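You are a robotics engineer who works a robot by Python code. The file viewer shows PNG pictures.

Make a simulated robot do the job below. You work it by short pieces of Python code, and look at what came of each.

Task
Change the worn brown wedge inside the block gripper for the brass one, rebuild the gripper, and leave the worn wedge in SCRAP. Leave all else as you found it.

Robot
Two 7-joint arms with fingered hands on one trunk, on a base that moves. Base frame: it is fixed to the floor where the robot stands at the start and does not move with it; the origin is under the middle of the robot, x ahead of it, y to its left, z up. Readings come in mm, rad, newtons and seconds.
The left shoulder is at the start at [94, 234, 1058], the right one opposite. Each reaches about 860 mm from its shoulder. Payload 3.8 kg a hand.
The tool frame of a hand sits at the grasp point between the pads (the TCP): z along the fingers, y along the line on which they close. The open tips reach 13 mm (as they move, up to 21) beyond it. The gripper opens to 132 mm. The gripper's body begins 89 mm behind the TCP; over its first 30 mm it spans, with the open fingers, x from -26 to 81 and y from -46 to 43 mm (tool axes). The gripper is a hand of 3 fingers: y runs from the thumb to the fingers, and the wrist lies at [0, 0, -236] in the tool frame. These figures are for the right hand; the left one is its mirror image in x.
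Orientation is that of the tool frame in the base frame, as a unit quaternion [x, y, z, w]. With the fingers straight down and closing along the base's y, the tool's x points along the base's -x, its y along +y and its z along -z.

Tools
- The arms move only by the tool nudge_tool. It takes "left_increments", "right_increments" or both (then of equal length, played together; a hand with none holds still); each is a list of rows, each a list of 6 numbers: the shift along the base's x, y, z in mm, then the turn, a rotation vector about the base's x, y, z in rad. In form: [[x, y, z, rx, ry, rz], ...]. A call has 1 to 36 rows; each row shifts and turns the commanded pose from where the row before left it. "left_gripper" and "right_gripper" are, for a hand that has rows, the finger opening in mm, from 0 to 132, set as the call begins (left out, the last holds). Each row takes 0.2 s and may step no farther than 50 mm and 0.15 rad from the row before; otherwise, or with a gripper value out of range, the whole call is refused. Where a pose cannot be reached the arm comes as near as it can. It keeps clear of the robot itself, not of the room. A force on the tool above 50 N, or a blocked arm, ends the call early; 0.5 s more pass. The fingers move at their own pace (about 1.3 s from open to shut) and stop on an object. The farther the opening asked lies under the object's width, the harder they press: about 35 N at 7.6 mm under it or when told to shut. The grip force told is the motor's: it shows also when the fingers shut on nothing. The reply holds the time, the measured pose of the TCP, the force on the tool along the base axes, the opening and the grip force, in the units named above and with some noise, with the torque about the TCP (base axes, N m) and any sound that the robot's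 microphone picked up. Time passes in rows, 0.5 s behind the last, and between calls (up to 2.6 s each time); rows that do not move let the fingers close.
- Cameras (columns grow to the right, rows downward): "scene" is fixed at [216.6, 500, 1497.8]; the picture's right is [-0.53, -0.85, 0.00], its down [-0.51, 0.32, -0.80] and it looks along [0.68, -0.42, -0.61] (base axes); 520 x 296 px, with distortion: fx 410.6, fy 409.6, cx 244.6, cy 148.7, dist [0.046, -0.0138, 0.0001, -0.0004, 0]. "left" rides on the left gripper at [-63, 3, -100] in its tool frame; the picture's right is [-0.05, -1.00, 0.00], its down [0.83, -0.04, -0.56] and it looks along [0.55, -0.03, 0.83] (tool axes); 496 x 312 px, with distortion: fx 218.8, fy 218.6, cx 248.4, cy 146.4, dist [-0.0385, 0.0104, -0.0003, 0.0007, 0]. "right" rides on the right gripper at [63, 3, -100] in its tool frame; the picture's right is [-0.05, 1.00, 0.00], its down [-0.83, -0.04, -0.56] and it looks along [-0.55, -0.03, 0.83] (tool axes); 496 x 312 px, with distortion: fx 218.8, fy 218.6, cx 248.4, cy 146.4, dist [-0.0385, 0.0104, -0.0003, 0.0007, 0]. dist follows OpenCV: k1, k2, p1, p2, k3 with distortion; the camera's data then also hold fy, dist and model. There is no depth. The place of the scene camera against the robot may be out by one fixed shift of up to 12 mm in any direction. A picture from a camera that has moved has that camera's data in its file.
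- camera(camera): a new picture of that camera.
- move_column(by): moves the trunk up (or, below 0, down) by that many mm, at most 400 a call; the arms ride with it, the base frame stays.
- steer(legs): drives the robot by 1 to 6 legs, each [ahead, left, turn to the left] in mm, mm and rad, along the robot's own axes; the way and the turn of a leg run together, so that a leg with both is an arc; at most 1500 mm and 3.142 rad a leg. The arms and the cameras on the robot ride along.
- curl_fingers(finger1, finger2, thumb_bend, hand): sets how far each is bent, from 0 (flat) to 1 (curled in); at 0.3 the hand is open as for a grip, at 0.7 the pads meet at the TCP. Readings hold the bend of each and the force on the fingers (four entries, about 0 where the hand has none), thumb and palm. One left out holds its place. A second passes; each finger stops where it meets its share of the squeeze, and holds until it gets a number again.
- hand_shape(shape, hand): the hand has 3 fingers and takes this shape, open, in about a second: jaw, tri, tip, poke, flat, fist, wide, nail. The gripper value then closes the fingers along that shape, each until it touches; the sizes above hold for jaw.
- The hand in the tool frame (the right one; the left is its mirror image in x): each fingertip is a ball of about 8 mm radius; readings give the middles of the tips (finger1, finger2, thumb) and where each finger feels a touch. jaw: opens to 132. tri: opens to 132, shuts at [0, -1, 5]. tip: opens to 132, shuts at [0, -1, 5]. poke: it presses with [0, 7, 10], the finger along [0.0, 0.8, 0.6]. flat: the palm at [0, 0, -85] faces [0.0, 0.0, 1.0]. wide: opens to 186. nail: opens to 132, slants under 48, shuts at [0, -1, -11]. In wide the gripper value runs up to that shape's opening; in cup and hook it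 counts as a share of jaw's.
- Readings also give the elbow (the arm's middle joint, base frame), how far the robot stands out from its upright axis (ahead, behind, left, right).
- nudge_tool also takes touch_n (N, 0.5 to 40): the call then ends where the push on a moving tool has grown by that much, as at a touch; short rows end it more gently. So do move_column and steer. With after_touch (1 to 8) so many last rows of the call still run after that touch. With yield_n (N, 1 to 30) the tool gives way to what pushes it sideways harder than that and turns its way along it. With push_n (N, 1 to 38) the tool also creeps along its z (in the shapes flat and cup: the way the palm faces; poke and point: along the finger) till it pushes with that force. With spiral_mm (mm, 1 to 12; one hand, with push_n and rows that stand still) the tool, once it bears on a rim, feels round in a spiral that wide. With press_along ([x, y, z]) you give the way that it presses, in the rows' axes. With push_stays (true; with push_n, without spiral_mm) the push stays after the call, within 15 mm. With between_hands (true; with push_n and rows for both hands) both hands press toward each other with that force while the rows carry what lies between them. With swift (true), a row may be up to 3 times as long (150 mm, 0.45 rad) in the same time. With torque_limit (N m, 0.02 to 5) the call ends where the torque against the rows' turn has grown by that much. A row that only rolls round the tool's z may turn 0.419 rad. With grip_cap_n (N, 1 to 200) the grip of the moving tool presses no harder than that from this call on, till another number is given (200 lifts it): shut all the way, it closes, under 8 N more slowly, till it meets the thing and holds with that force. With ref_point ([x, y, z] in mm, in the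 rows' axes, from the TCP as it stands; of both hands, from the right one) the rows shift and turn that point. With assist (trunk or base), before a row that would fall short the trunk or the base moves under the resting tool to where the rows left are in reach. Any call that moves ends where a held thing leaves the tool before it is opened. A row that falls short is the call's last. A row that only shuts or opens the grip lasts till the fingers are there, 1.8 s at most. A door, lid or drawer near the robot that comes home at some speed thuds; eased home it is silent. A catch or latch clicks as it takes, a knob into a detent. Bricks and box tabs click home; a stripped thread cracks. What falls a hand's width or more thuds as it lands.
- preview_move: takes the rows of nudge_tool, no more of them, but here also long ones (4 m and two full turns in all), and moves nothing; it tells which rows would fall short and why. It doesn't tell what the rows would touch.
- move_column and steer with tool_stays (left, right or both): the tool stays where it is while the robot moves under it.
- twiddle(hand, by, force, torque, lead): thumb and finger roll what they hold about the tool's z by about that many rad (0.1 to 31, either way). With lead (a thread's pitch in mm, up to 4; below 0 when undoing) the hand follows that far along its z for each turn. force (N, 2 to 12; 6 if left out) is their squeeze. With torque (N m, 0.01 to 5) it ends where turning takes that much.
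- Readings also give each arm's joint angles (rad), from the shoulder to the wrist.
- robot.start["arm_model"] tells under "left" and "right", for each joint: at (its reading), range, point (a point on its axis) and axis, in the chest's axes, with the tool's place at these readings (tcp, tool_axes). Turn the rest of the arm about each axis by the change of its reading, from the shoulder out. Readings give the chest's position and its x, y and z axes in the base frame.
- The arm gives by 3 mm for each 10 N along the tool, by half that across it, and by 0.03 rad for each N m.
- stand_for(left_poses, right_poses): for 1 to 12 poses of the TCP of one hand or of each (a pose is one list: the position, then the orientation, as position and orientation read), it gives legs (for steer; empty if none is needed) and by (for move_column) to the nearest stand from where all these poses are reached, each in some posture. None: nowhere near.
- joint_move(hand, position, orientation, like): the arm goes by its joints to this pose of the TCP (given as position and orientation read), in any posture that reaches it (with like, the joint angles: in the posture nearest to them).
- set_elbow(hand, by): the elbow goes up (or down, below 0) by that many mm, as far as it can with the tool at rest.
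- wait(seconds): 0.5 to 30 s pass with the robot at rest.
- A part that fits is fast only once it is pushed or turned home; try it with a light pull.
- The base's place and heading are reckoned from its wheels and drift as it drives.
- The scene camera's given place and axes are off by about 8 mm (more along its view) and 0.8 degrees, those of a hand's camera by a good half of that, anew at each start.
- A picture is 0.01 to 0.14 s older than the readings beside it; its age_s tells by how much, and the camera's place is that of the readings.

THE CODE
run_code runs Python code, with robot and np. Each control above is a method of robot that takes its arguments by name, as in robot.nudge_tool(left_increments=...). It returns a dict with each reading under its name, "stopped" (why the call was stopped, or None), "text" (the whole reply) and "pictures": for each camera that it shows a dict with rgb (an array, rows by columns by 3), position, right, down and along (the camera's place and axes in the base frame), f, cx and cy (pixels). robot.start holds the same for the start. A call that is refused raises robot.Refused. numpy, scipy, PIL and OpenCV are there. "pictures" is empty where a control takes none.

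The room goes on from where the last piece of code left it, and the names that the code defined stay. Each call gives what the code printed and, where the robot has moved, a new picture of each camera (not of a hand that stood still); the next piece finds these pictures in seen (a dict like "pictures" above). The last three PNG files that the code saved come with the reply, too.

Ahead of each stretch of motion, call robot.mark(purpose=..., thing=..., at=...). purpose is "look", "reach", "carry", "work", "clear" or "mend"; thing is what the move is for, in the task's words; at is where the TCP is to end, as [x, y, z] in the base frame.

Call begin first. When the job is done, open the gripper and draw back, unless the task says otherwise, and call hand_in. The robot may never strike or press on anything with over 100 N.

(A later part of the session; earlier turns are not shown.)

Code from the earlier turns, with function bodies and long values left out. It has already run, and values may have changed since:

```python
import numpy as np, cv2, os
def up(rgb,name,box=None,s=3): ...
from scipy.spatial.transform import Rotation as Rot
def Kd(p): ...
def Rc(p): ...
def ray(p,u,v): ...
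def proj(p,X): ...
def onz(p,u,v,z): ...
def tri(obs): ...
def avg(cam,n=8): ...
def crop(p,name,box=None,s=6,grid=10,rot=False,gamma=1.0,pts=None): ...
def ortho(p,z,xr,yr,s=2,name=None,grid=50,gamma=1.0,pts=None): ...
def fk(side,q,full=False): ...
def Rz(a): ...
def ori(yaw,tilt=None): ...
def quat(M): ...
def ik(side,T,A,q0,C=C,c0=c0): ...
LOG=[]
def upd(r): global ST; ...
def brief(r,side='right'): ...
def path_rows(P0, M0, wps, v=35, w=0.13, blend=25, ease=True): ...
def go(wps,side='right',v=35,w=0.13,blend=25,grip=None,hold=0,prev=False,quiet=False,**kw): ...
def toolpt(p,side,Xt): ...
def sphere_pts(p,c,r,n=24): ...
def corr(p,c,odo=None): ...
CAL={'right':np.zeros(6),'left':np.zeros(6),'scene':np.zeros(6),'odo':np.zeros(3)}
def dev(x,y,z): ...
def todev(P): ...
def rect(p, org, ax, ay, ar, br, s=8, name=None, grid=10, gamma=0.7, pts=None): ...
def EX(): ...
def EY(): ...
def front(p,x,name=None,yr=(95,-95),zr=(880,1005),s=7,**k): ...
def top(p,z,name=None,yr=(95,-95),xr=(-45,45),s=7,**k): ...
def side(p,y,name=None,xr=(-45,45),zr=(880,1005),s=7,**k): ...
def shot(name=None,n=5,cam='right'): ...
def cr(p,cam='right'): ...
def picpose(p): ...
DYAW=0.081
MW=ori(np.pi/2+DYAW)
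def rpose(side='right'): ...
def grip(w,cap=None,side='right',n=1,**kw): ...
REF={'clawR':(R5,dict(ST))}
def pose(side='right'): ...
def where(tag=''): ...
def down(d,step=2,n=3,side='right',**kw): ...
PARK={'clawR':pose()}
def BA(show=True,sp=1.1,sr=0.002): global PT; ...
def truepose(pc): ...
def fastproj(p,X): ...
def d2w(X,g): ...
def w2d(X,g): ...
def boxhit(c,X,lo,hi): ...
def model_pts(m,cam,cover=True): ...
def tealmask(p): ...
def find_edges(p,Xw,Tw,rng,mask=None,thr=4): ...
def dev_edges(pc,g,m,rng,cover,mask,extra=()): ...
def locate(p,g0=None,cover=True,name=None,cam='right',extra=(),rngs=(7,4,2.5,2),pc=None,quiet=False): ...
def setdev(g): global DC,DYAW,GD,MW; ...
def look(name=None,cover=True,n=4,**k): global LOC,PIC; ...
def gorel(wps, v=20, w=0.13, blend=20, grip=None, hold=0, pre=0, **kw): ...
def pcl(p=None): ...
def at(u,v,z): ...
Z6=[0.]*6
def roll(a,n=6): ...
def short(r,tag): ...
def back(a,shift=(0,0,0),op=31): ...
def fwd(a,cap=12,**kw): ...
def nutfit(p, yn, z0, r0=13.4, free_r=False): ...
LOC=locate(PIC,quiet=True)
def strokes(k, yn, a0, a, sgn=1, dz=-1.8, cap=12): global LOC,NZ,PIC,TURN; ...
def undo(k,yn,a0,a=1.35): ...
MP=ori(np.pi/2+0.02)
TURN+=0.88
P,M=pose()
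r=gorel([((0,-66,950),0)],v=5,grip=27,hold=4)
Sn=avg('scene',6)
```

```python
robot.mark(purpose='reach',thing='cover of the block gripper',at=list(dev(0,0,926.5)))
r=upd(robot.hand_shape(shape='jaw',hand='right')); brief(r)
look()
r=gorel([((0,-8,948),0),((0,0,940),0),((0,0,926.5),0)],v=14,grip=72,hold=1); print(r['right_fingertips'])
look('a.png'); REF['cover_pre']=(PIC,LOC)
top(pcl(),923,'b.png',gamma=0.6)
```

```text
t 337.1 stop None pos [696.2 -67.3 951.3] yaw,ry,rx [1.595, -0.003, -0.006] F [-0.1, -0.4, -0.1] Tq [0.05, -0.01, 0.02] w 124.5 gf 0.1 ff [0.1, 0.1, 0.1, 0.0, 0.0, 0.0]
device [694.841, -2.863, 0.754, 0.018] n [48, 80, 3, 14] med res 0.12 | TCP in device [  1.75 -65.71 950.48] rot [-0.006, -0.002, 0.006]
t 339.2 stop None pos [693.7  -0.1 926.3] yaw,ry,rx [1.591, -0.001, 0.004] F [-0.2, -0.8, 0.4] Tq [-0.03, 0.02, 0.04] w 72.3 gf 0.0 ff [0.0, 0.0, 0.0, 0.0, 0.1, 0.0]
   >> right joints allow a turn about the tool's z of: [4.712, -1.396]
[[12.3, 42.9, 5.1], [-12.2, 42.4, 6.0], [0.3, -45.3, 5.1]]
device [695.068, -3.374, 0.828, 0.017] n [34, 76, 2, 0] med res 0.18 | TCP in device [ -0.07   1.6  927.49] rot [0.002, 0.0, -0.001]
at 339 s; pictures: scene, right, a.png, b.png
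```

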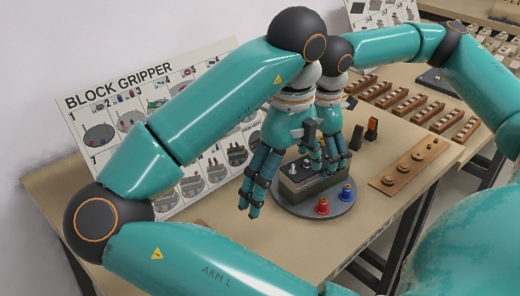

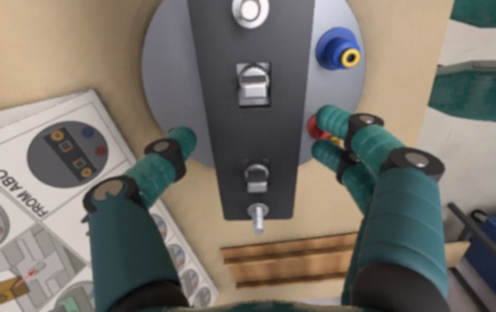

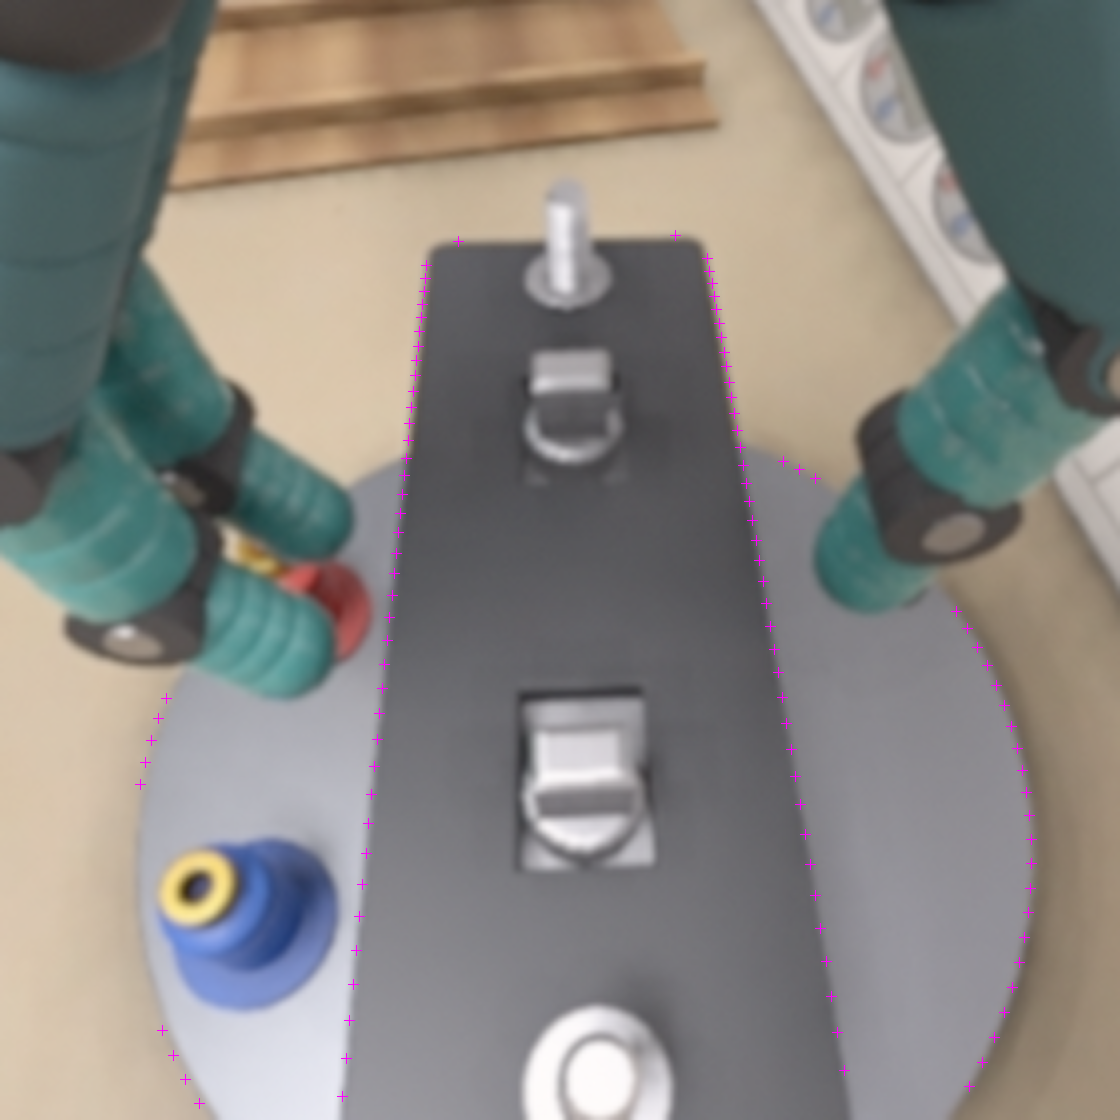

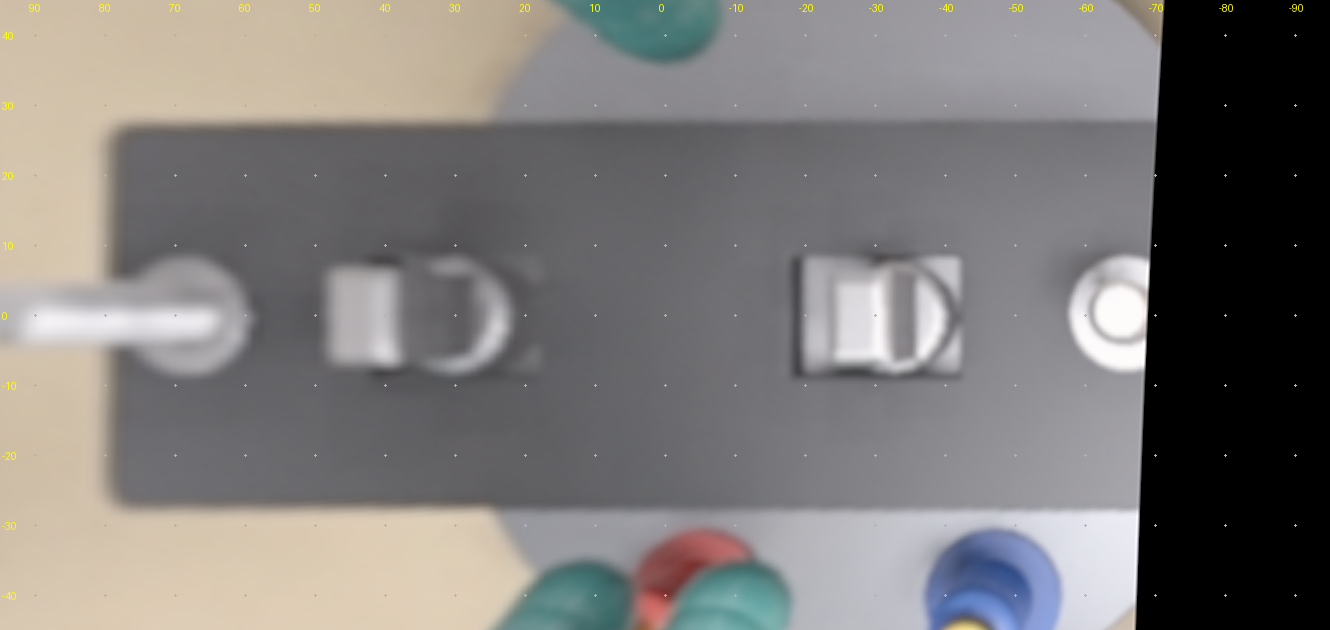

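```python
d=Rz(DYAW)@np.array([-0.4,-1.7,-1.2])
r=upd(robot.nudge_tool(right_increments=[list(d)+[0,0,0]]+[Z6]*6,right_gripper=0,grip_cap_n=16)); brief(r); print(r['right_fingertips'],r.get('right_touch'))
look(); REF['cover_on']=(PIC,LOC)
crop(PIC,'a.png',(140,0,380,260),s=4.5,rot=True,gamma=0.7)
robot.mark(purpose='carry',thing='cover of the block gripper',at=[627,-219,864])
if 48<r['right_gripper_width']<58:
    r=down(-6,step=1,n=8)
    PIC2=shot(); crop(PIC2,'b.png',(140,0,380,260),s=4.5,rot=True,gamma=0.7)
```

```text
t 341.1 stop None pos [689.1  -2.8 933.9] yaw,ry,rx [1.591, 0.001, 0.007] F [-5.8, -1.3, 9.9] Tq [-0.05, 0.06, 0.02] w 35.9 gf 15.7 ff [2.4, 2.3, 0.0, 0.0, 0.3, 0.1]
   >> right joints allow a turn about the tool's z of: [4.712, -1.396]
[[11.4, 23.2, 3.0], [-12.6, 23.0, 3.1], [0.1, -17.3, -0.3]] [[12.3, 21.7, 11.8], [-12.4, 22.5, 12.5], [0.6, -17.8, 9.7]]
device [695.503, -1.104, 0.402, 0.017] n [40, 51, 3, 0] med res 0.31 | TCP in device [ -5.34  -0.97 934.64] rot [0.007, 0.003, -0.0]
at 341 s; pictures: scene, right, a.png
```

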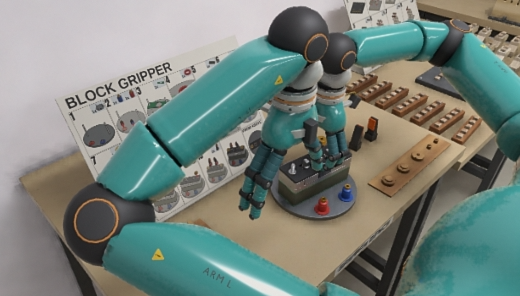

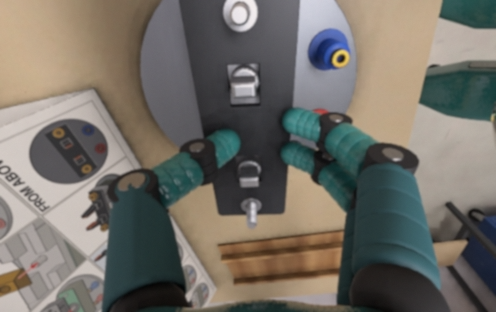

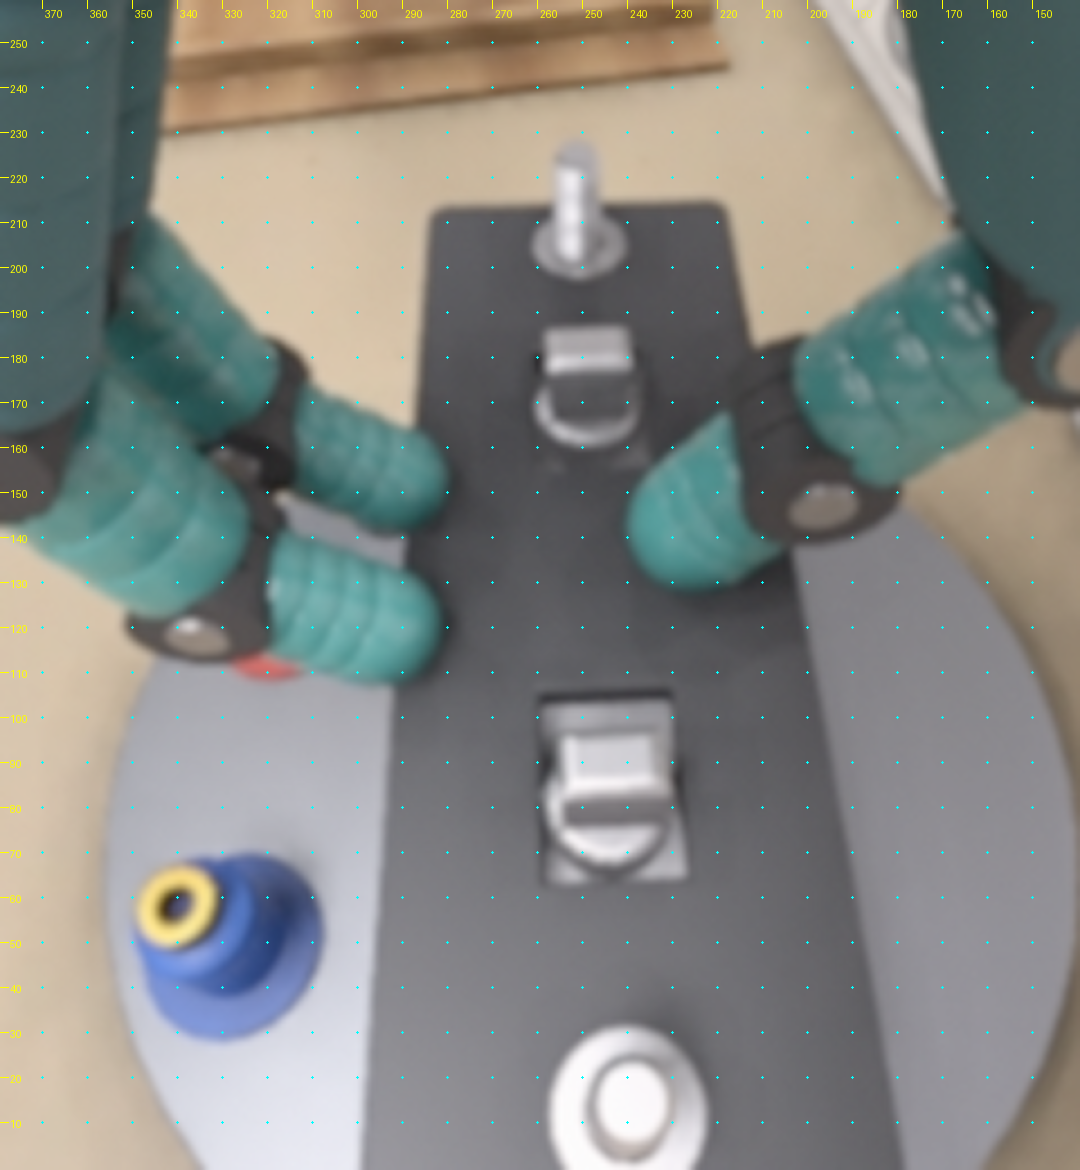

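```python
robot.mark(purpose='mend',thing='cover of the block gripper',at=list(dev(0,-1.5,923.3)))
r=upd(robot.nudge_tool(right_increments=[[0,0,5,0,0,0],[0,0,1,0,0,0],Z6,Z6,[0,0,-3,0,0,0],[0,0,-3,0,0,0]],right_gripper=68)); brief(r); print(r['right_fingertips'])
look()
top(pcl(),923,'b.png',gamma=0.6)
front(corr(avg('scene',8),CAL['scene']),-28,'a.png',zr=(880,945),gamma=0.6)
```

```text
t 342.6 stop None pos [691.9  -2.1 923.9] yaw,ry,rx [1.591, 0.0, 0.003] F [0.0, 0.1, -0.9] Tq [0.01, 0.0, 0.01] w 68.4 gf 0.1 ff [0.2, 0.0, 0.0, 0.1, 0.0, 0.0]
   >> right joints allow a turn about the tool's z of: [4.712, -1.396]
[[12.0, 42.3, 4.6], [-11.8, 41.6, 5.0], [-0.1, -44.2, 3.9]]
device [695.88, -2.044, 0.807, 0.02] n [38, 78, 2, 0] med res 0.19 | TCP in device [ -1.35  -1.25 925.5 ] rot [0.003, 0.001, -0.002]
at 343 s; pictures: scene, right, b.png, a.png
```

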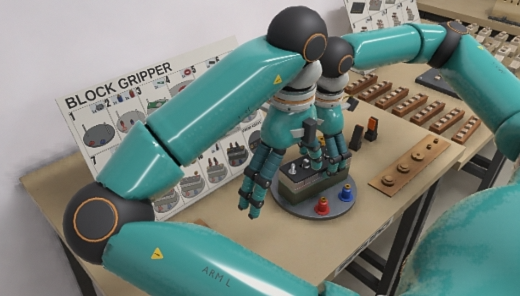

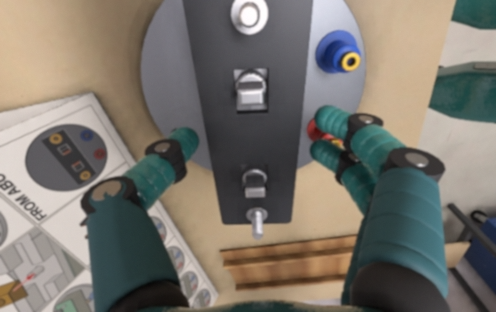

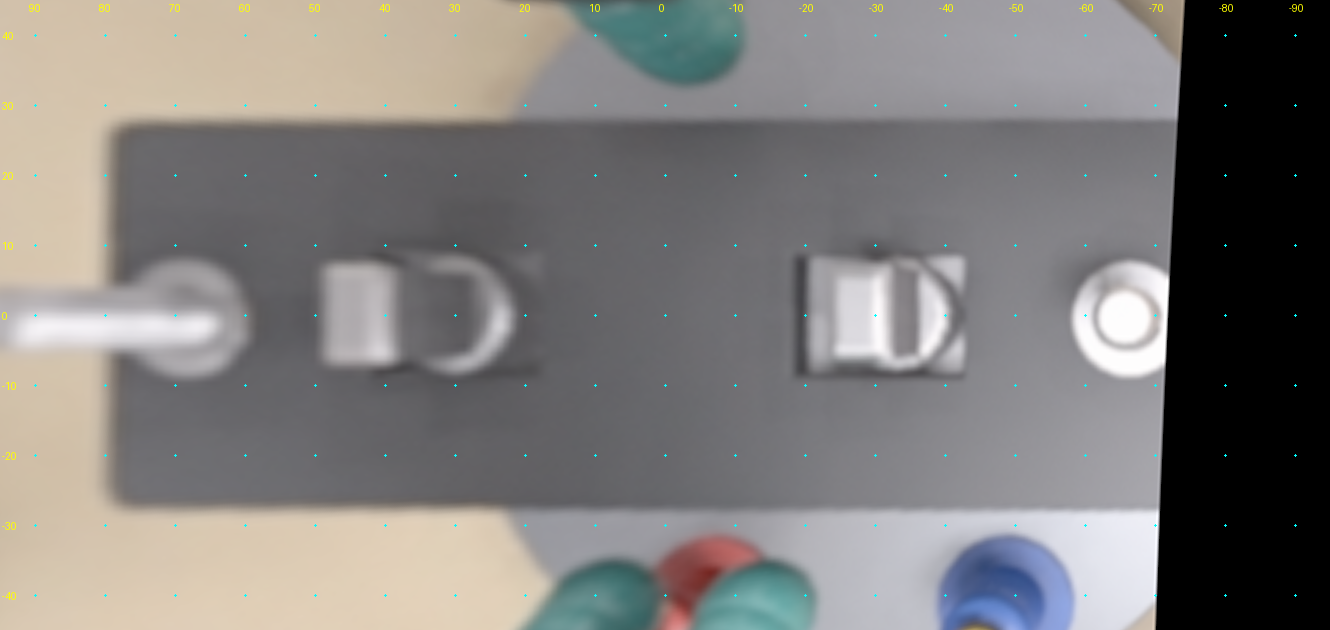

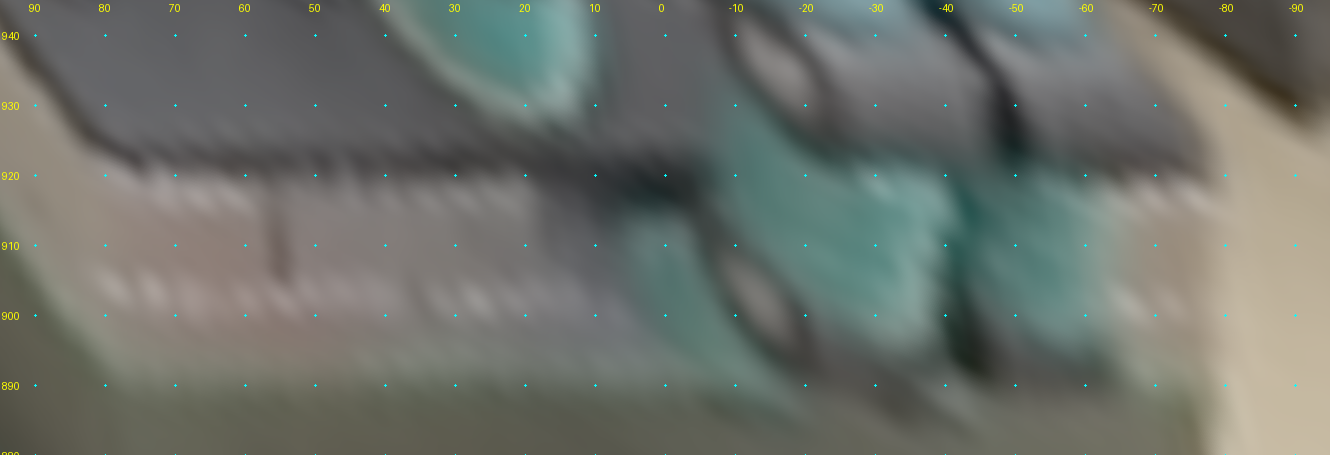

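```python
robot.mark(purpose='reach',thing='cover of the block gripper',at=list(dev(-0.7,-0.5,923.6)))
d=Rz(DYAW)@np.array([0.7,0.7,-1.7]); rv=EY()*0.018
r=upd(robot.nudge_tool(right_increments=[list(d)+list(rv),Z6])); brief(r); look()
r=grip(48,cap=6); print(r.get('right_touch'))
look()
crop(PIC,'a.png',(140,0,380,260),s=4.5,rot=True,gamma=0.7)
```

```text
t 343.1 stop None pos [693.1  -1.4 922.8] yaw,ry,rx [1.588, 0.011, -0.0] F [-0.4, 1.0, 0.0] Tq [-0.01, 0.01, 0.01] w 68.4 gf 0.0 ff [0.1, 0.0, 0.0, 0.1, 0.0, 0.0]
   >> right joints allow a turn about the tool's z of: [4.712, -1.396]
device [696.413, -1.922, -0.216, 0.018] n [37, 77, 2, 0] med res 0.18 | TCP in device [ -0.89  -0.31 923.5 ] rot [0.0, 0.012, -0.003]
t 344.2 stop None pos [693.1  -1.5 922.8] yaw,ry,rx [1.588, 0.01, 0.001] F [0.2, 0.3, 0.7] Tq [-0.01, 0.01, 0.0] w 52.8 gf 6.3 ff [1.5, 2.4, 0.0, 0.1, 4.0, 0.0]
   >> right joints allow a turn about the tool's z of: [4.712, -1.396]
   tips [[12.3, 33.2, 4.8], [-12.4, 33.8, 4.2], [0.0, -35.8, 3.7]]
[[11.7, 27.9, 4.4], [-12.1, 27.3, 5.5], [-0.2, -28.9, 3.8]]
device [696.103, -2.299, -0.098, 0.018] n [38, 58, 2, 0] med res 0.18 | TCP in device [ -0.53  -0.06 923.38] rot [-0.0, 0.011, -0.002]
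at 344 s; pictures: scene, right, a.png
```

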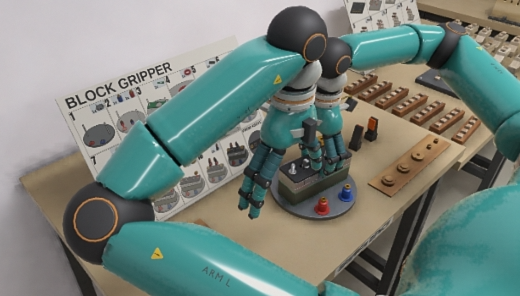

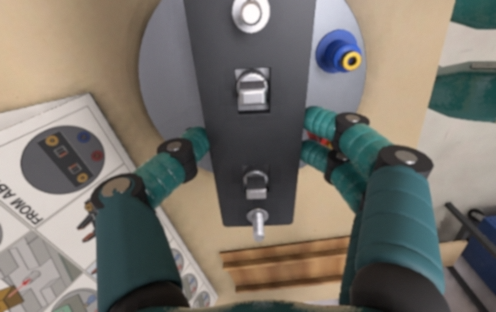

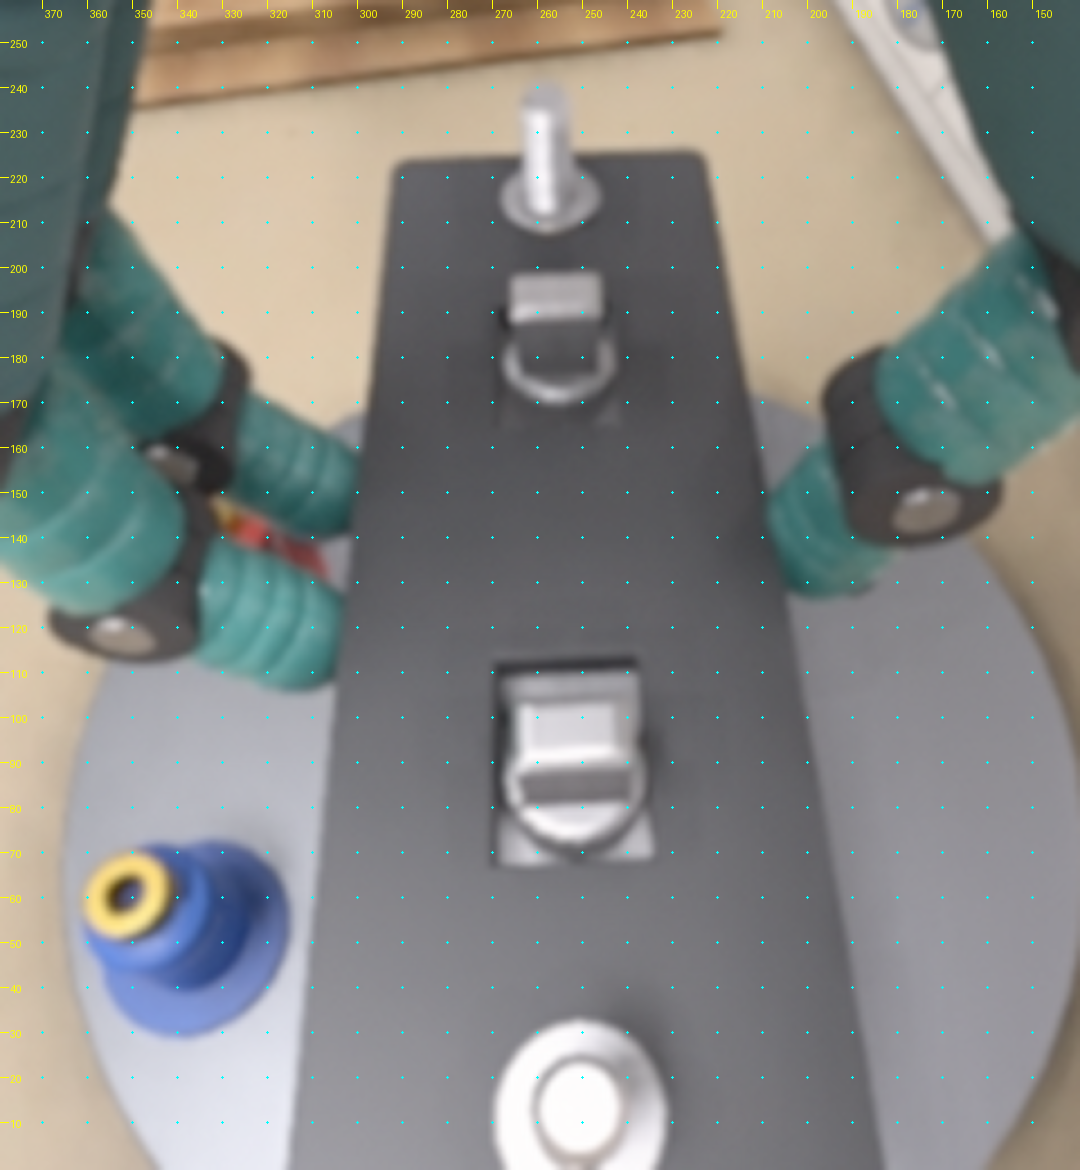

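```python
r=grip(44,cap=12); print(r.get('right_touch'))
look(); REF['cover_on']=(PIC,LOC)
robot.mark(purpose='carry',thing='cover of the block gripper',at=[627,-219,862])
if r['right_gripper_width']>50:
    r=down(-7,step=1,n=7); print(r['right_fingertips'],r.get('right_touch'))
    PIC2=shot(); crop(PIC2,'b.png',(140,0,380,260),s=4.5,rot=True,gamma=0.7)
```

```text
t 344.9 stop None pos [693.1  -1.5 922.8] yaw,ry,rx [1.588, 0.01, 0.001] F [0.8, 0.1, 0.5] Tq [-0.03, -0.02, 0.01] w 51.2 gf 12.4 ff [5.0, 6.1, 0.0, 0.1, 11.5, 0.1]
   >> right joints allow a turn about the tool's z of: [4.712, -1.396]
   tips [[12.5, 32.8, 4.7], [-11.8, 33.3, 5.2], [-0.4, -35.1, 4.7]]
[[11.0, 28.3, 4.8], [-11.8, 28.4, 4.5], [0.5, -28.0, 4.5]]
device [695.994, -2.523, -0.012, 0.018] n [38, 56, 2, 0] med res 0.17 | TCP in device [ -0.37   0.15 923.29] rot [-0.0, 0.011, -0.002]
t 346.7 stop None pos [692.9  -0.7 932. ] yaw,ry,rx [1.588, 0.011, -0.0] F [0.2, 0.9, -1.5] Tq [0.04, -0.02, 0.02] w 51.2 gf 12.0 ff [5.6, 6.1, 0.1, 0.0, 11.7, 0.0]
   >> right joints allow a turn about the tool's z of: [4.712, -1.396]
[[12.5, 32.8, 4.7], [-11.8, 33.3, 5.2], [-0.4, -35.1, 4.7]] [[12.5, 27.7, 4.7], [-11.7, 28.2, 4.9], [-0.3, -27.8, 3.3]]
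at 347 s; pictures: scene, right, b.png
```

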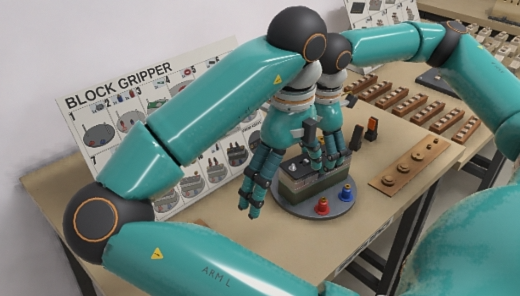

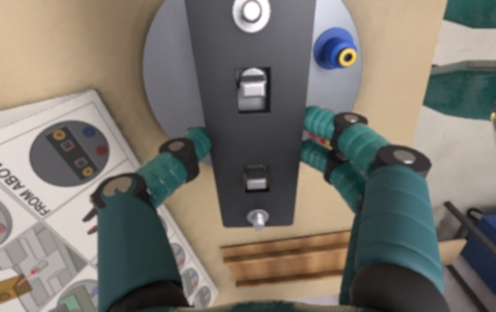

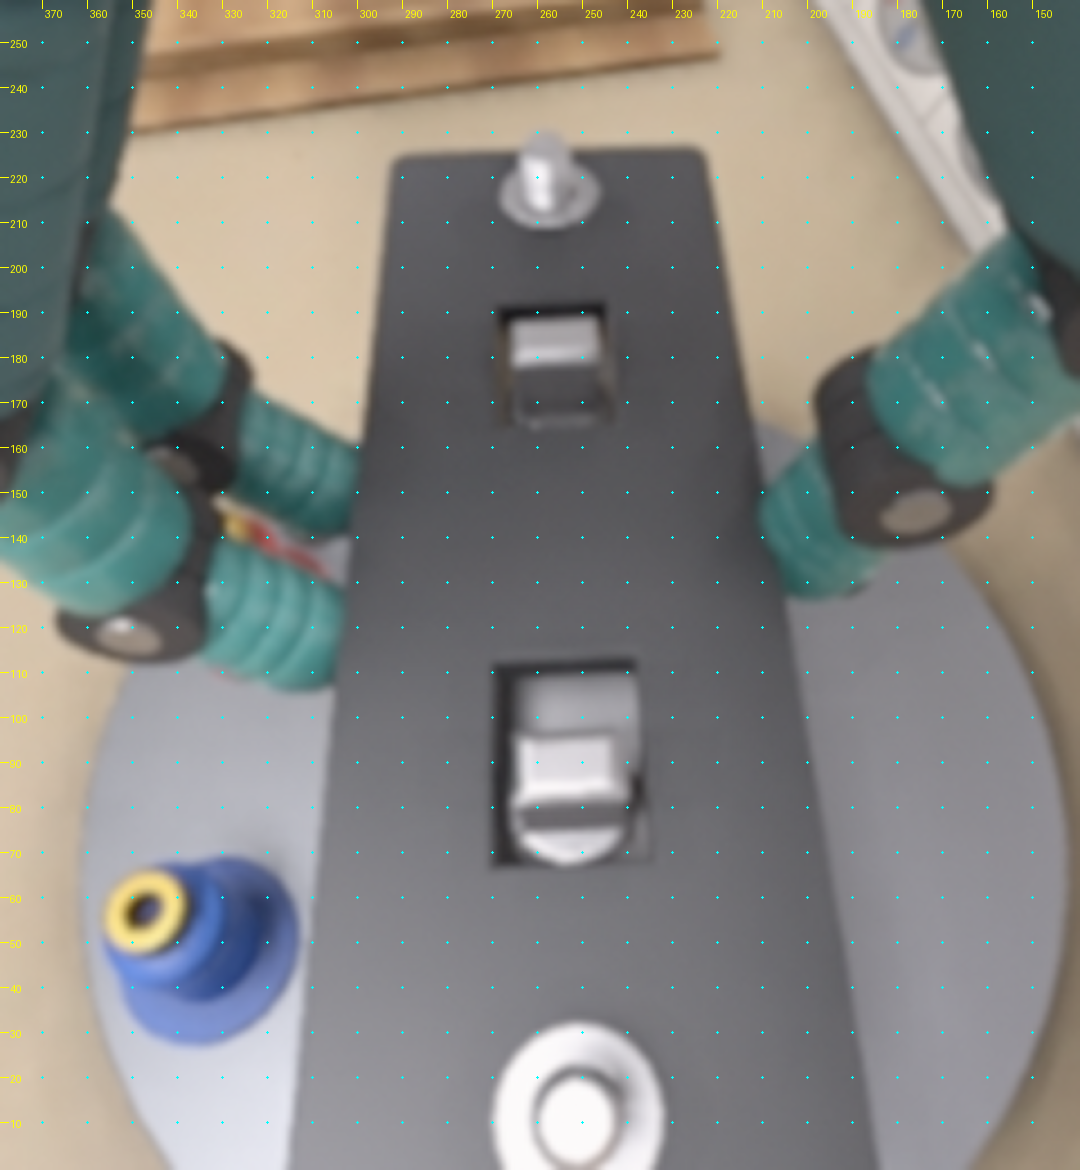

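```python
r=down(-24,step=2.4,n=6); print(r['right_fingertips'],r.get('right_touch'))
PIC2=shot(); REF['cover_off']=PIC2; crop(PIC2,'a.png',(140,0,380,260),s=4.5,rot=True,gamma=0.7)
P,M=pose(); MH=M@MW.T   # hand's tilt against the cover
u=(PT['peg1']-PT['peg2']); u[2]=0; u/=np.linalg.norm(u); CY=float(np.arctan2(-u[0],u[1]))
CP=PT['peg2']+21*u; print(CP,CY,PT['peg1'],PT['peg2'])
Mc=Rz(CY-DYAW)@M
go([([660,-140,950],Rz(0.1)@M),([CP[0],CP[1],905],Mc),([CP[0],CP[1],872],Mc)],v=20,blend=30,prev=True)
```

```text
t 348.3 stop stopped in row 6 (right hand): the held thing left the tool; the commanded pose is now the measured one pos [694.3  -2.1 941.7] yaw,ry,rx [1.588, 0.01, 0.001] F [-0.6, 0.5, 0.0] Tq [0.0, 0.02, -0.02] w 43.6 gf 0.1 ff [0.0, 0.0, 0.0, 0.0, 0.0, 0.0]
   >> right joints allow a turn about the tool's z of: [4.712, -1.396]
   >> stopped in row 6 (right hand): the held thing left the tool; the commanded pose is now the measured one
[[12.0, 29.0, 4.8], [-11.4, 30.2, 4.8], [0.2, -30.9, 4.3]] None
[ 624.01 -199.74  857.27] 0.1556491946508658 [ 617.19 -156.28  857.3 ] [ 627.26 -220.49  857.27]
15 every row is in reach
right fingertips at the last pose, as now bent (base frame): [[595.0, -216.0, 868.0], [591.0, -192.0, 868.0], [653.0, -195.0, 868.0]]
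at 348 s; pictures: scene, right, a.png
```

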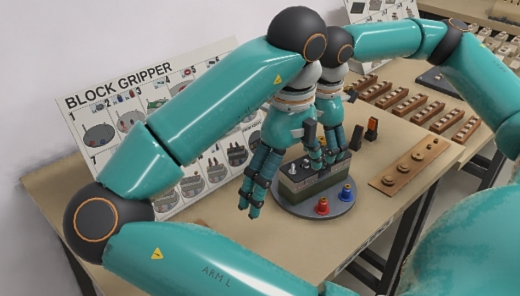

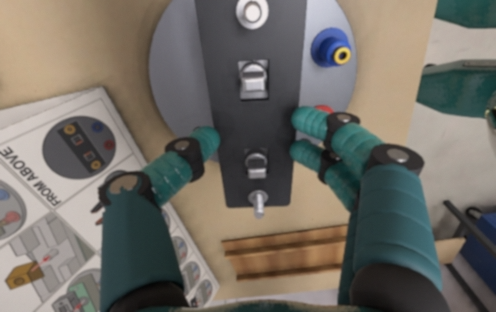

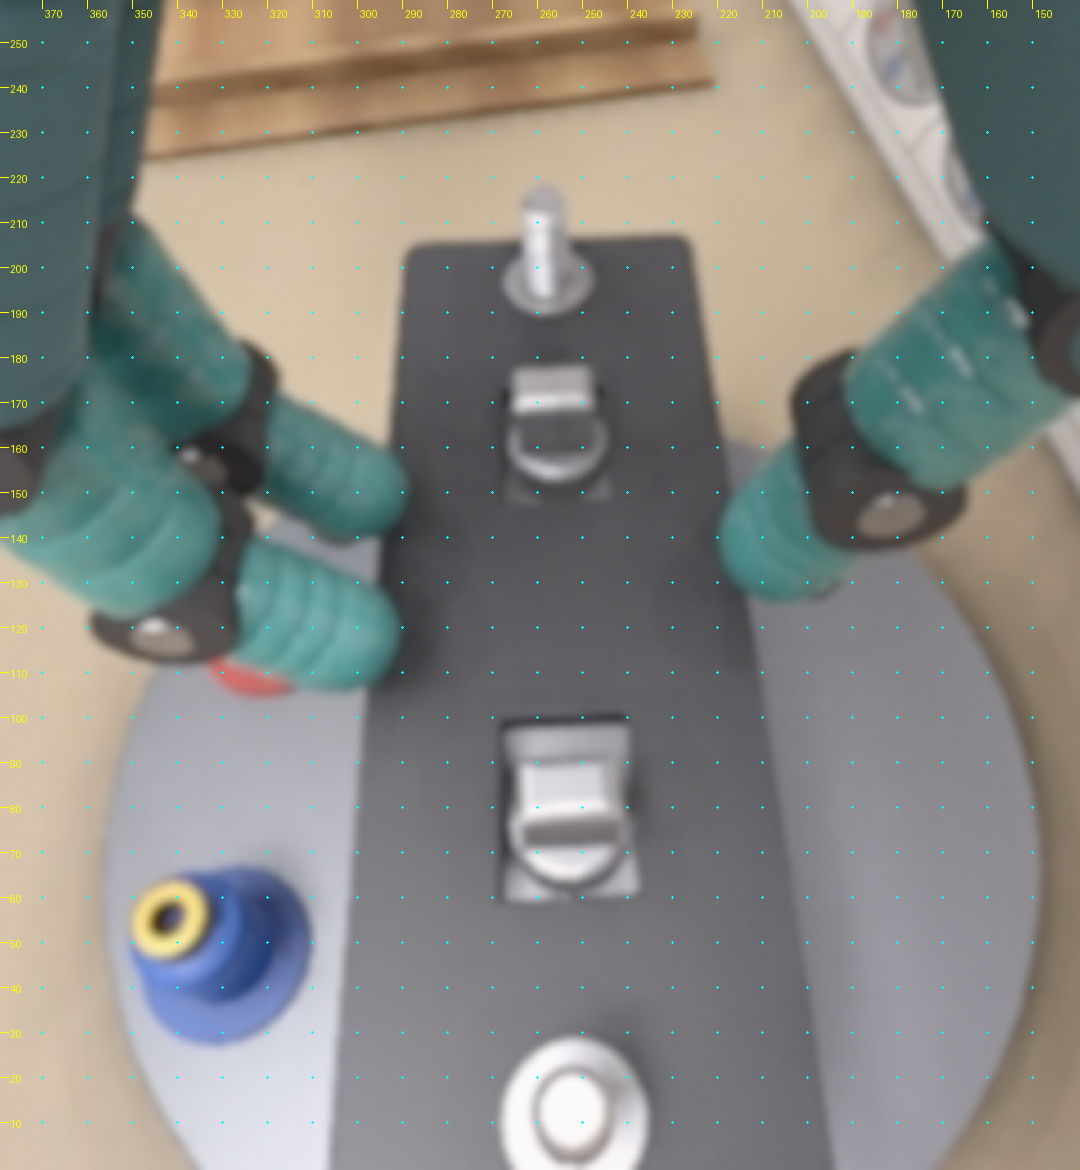

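```python
look()
robot.mark(purpose='mend',thing='cover of the block gripper',at=list(dev(-0.5,0,922.8)))
Mt=Rot.from_rotvec(EY()*0.010).as_matrix()@MW
r=gorel([((-0.5,0,922.8),Mt)],v=7,grip=66,pre=1,hold=2)
look()
```

```text
device [696.545, -1.8, 0.419, 0.021] n [41, 53, 2, 0] med res 0.19 | TCP in device [  0.46  -1.04 943.09] rot [0.0, 0.013, -0.005]
t 350.4 stop None pos [692.9  -1.3 923.6] yaw,ry,rx [1.588, 0.011, -0.0] F [-0.1, -0.6, 0.0] Tq [-0.01, -0.05, 0.02] w 65.0 gf 0.1 ff [0.1, 0.1, 0.1, 0.0, 0.0, 0.0]
   >> right joints allow a turn about the tool's z of: [4.712, -1.396]
device [695.394, -2.167, 0.003, 0.019] n [38, 74, 2, 0] med res 0.19 | TCP in device [ -0.54   1.11 922.92] rot [-0.001, 0.012, -0.004]
at 350 s; pictures: scene, right
```

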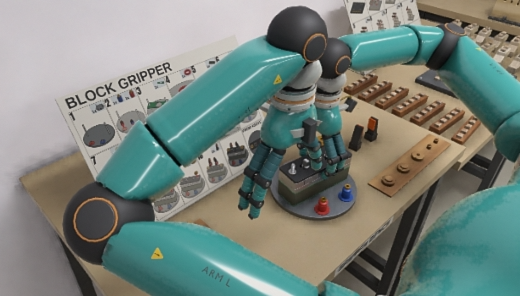

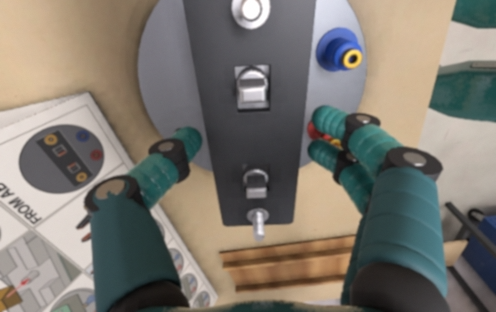

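```python
def touchinfo(r):
    t=r.get('right_touch'); f=r['right_fingertips']
    print('   tips',f,'touch',t,'meanF',r.get('right_mean force'))
d=Rz(DYAW)@np.array([0,-0.9,-0.5])
r=upd(robot.nudge_tool(right_increments=[list(d)+[0,0,0.003],Z6,Z6,Z6],right_gripper=48,grip_cap_n=6)); brief(r); touchinfo(r)
look()
r=grip(40,cap=25,n=3); touchinfo(r)
look(); REF['cover_on']=(PIC,LOC)
crop(PIC,'a.png',(140,0,380,260),s=4.5,rot=True,gamma=0.7)
```

```text
t 351.7 stop None pos [692.7  -1.7 923.5] yaw,ry,rx [1.596, 0.01, 0.001] F [-0.1, 1.2, 0.0] Tq [0.0, 0.03, -0.05] w 51.6 gf 6.0 ff [2.6, 2.6, 0.0, 0.0, 5.7, 0.0]
   >> right joints allow a turn about the tool's z of: [4.712, -1.396]
   tips [[11.7, 34.3, 5.0], [-12.1, 34.7, 5.4], [-0.3, -35.1, 3.3]] touch [[12.5, 28.2, 4.8], [-10.8, 28.7, 4.6], [0.1, -28.5, 3.9]] meanF [0.38, 0.29, -0.34]
device [695.41, -2.958, 1.117, 0.019] n [37, 56, 2, 0] med res 0.17 | TCP in device [ -0.27   1.33 922.68] rot [0.0, 0.012, 0.006]
t 353.4 stop stopped in row 3 (right hand): the force on the tool passed its limit at 76 N (the readings are from after the stop); the commanded pose is now the measured one pos [693.5   0.  932.9] yaw,ry,rx [1.602, 0.01, 0.004] F [0.1, -1.0, 0.2] Tq [0.03, -0.02, -0.01] w 22.5 gf 23.3 ff [0.0, 0.1, 0.0, 0.0, 0.0, 0.1]
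   >> right joints allow a turn about the tool's z of: [4.712, -1.396]
   >> stops so far: 1, the hardest at 76 N
   >> stopped in row 3 (right hand): the force on the tool passed its limit at 76 N (the readings are from after the stop); the commanded pose is now the measured one
   tips [[11.9, 10.0, 0.5], [-12.2, 9.2, -0.5], [-0.3, -5.7, -3.4]]
   tips [[11.9, 10.0, 0.5], [-12.2, 9.2, -0.5], [-0.3, -5.7, -3.4]] touch None meanF [1.2, -0.95, 4.5]
device [695.502, -1.894, 0.879, 0.019] n [42, 47, 2, 0] med res 0.14 | TCP in device [ -0.86   0.75 934.37] rot [0.006, 0.001, 0.009]
at 354 s; hardest force stop 76 N; pictures: scene, right, a.png
```

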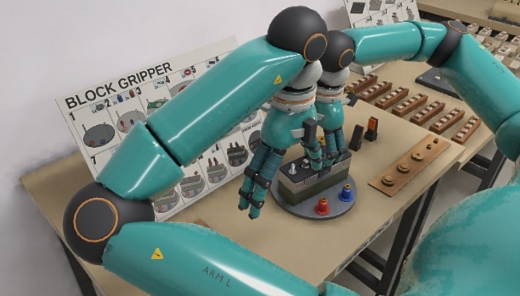

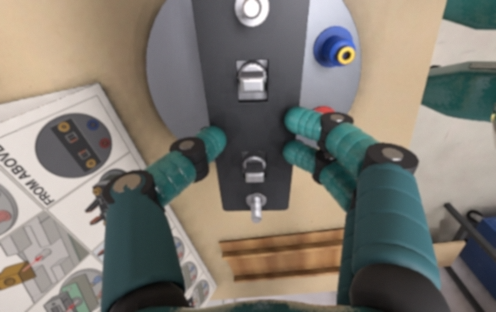

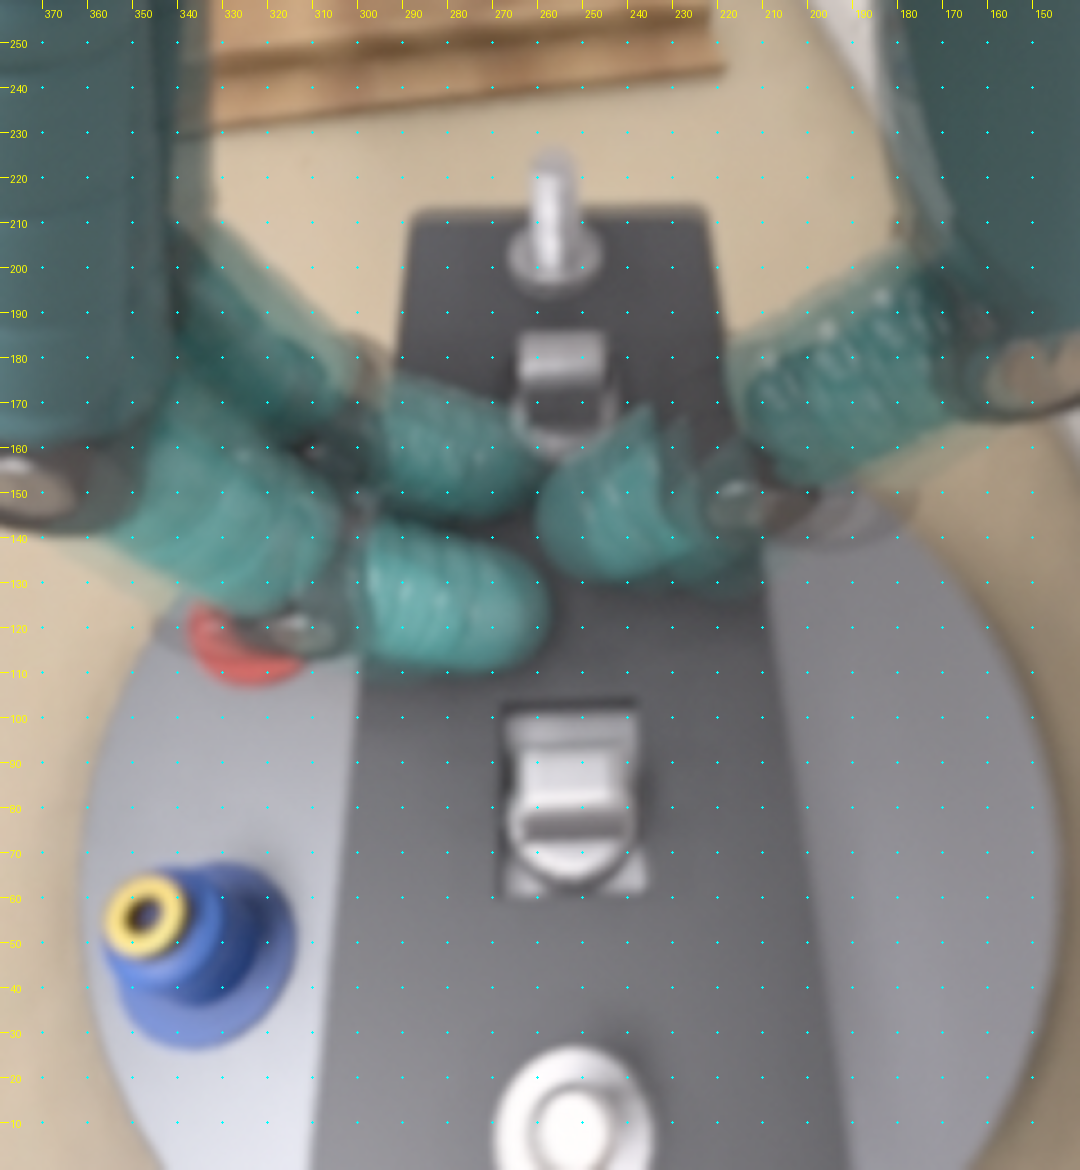

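```python
for r in LOG[-9:]: print(r['time_s'],r['right_gripper_width'],r['right_gripper_force'],r['right_bend'],r['right_fingertips'])
look()
robot.mark(purpose='mend',thing='cover of the block gripper',at=list(dev(-0.5,0,920)))
Mt=Rot.from_rotvec(EY()*0.010).as_matrix()@MW
r=gorel([((-0.5,0,935.5),Mt),((-0.5,0,920),Mt)],v=6,blend=1,grip=66,pre=2,hold=2,grip_cap_n=6,touch_n=8)
look()
```

```text
342.6 68.4 0.1 [0.49, 0.49, 0.49] [[12.0, 42.3, 4.6], [-11.8, 41.6, 5.0], [-0.1, -44.2, 3.9]]
343.1 68.4 0.0 [0.49, 0.49, 0.49] [[12.0, 42.3, 4.6], [-11.8, 41.6, 5.0], [-0.1, -44.2, 3.9]]
344.2 52.8 6.3 [0.54, 0.54, 0.53] [[12.3, 33.2, 4.8], [-12.4, 33.8, 4.2], [0.0, -35.8, 3.7]]
344.9 51.2 12.4 [0.55, 0.55, 0.54] [[12.5, 32.8, 4.7], [-11.8, 33.3, 5.2], [-0.4, -35.1, 4.7]]
346.7 51.2 12.0 [0.55, 0.55, 0.54] [[12.5, 32.8, 4.7], [-11.8, 33.3, 5.2], [-0.4, -35.1, 4.7]]
348.3 43.6 0.1 [0.57, 0.57, 0.57] [[12.0, 29.0, 4.8], [-11.4, 30.2, 4.8], [0.2, -30.9, 4.3]]
350.4 65.0 0.1 [0.5, 0.5, 0.5] [[11.9, 40.2, 5.0], [-12.3, 41.2, 5.5], [-0.3, -41.6, 3.8]]
351.7 51.6 6.0 [0.54, 0.54, 0.54] [[11.7, 34.3, 5.0], [-12.1, 34.7, 5.4], [-0.3, -35.1, 3.3]]
353.4 22.5 23.3 [0.71, 0.71, 0.66] [[11.9, 10.0, 0.5], [-12.2, 9.2, -0.5], [-0.3, -5.7, -3.4]]
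device [694.348, -0.888, 0.966, 0.018] n [40, 51, 2, 0] med res 0.20 | TCP in device [ -1.08   0.96 937.44] rot [0.008, -0.002, 0.01]
t 356.9 stop None pos [694.5  -1.1 917.3] yaw,ry,rx [1.592, 0.016, -0.004] F [0.2, 0.3, -0.1] Tq [0.0, -0.01, -0.01] w 65.1 gf 0.0 ff [0.1, 0.0, 0.1, 0.0, 0.0, 0.1]
   >> right joints allow a turn about the tool's z of: [4.712, -1.396]
   >> stops so far: 1, the hardest at 76 N
device [695.666, -1.824, 1.741, 0.018] n [38, 65, 2, 0] med res 0.21 | TCP in device [  0.02   0.82 916.54] rot [-0.006, 0.015, 0.001]
at 357 s; pictures: scene, right
```

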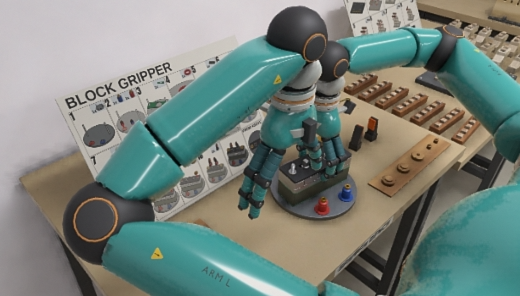

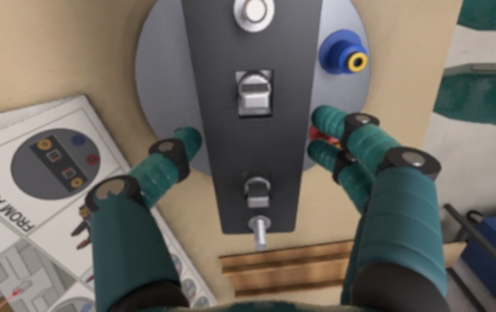

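```python
robot.mark(purpose='reach',thing='cover of the block gripper',at=list(dev(-0.5,0,920)))
d=Rz(DYAW)@np.array([-0.5,-0.8,3.0])
r=upd(robot.nudge_tool(right_increments=[list(d)+[0.003,-0.002,0],Z6,Z6])); look()
r=grip(47,cap=6,n=3); touchinfo(r)
look(); REF['cover_on']=(PIC,LOC)
crop(PIC,'a.png',(140,0,380,260),s=4.5,rot=True,gamma=0.7)
```

```text
device [696.407, -2.322, 0.363, 0.018] n [38, 72, 2, 0] med res 0.20 | TCP in device [ -0.74  -0.37 919.25] rot [0.004, 0.012, 0.002]
t 359.2 stop None pos [693.9  -1.5 918.5] yaw,ry,rx [1.593, 0.007, 0.004] F [1.4, -1.2, -0.8] Tq [-0.01, -0.36, 0.0] w 43.3 gf 1.3 ff [0.1, 0.0, 0.1, 0.1, 0.0, 0.1]
   >> right joints allow a turn about the tool's z of: [4.712, -1.396]
   >> stops so far: 1, the hardest at 76 N
   tips [[11.7, 29.2, 5.1], [-12.1, 27.7, 5.7], [0.1, -32.5, 5.5]]
   tips [[11.7, 29.2, 5.1], [-12.1, 27.7, 5.7], [0.1, -32.5, 5.5]] touch None meanF [0.93, -0.14, -0.24]
device [694.484, -0.475, 2.12, 0.019] n [36, 57, 1, 0] med res 0.21 | TCP in device [  0.4   -1.59 916.4 ] rot [0.004, 0.009, 0.001]
at 360 s; pictures: scene, right, a.png
```

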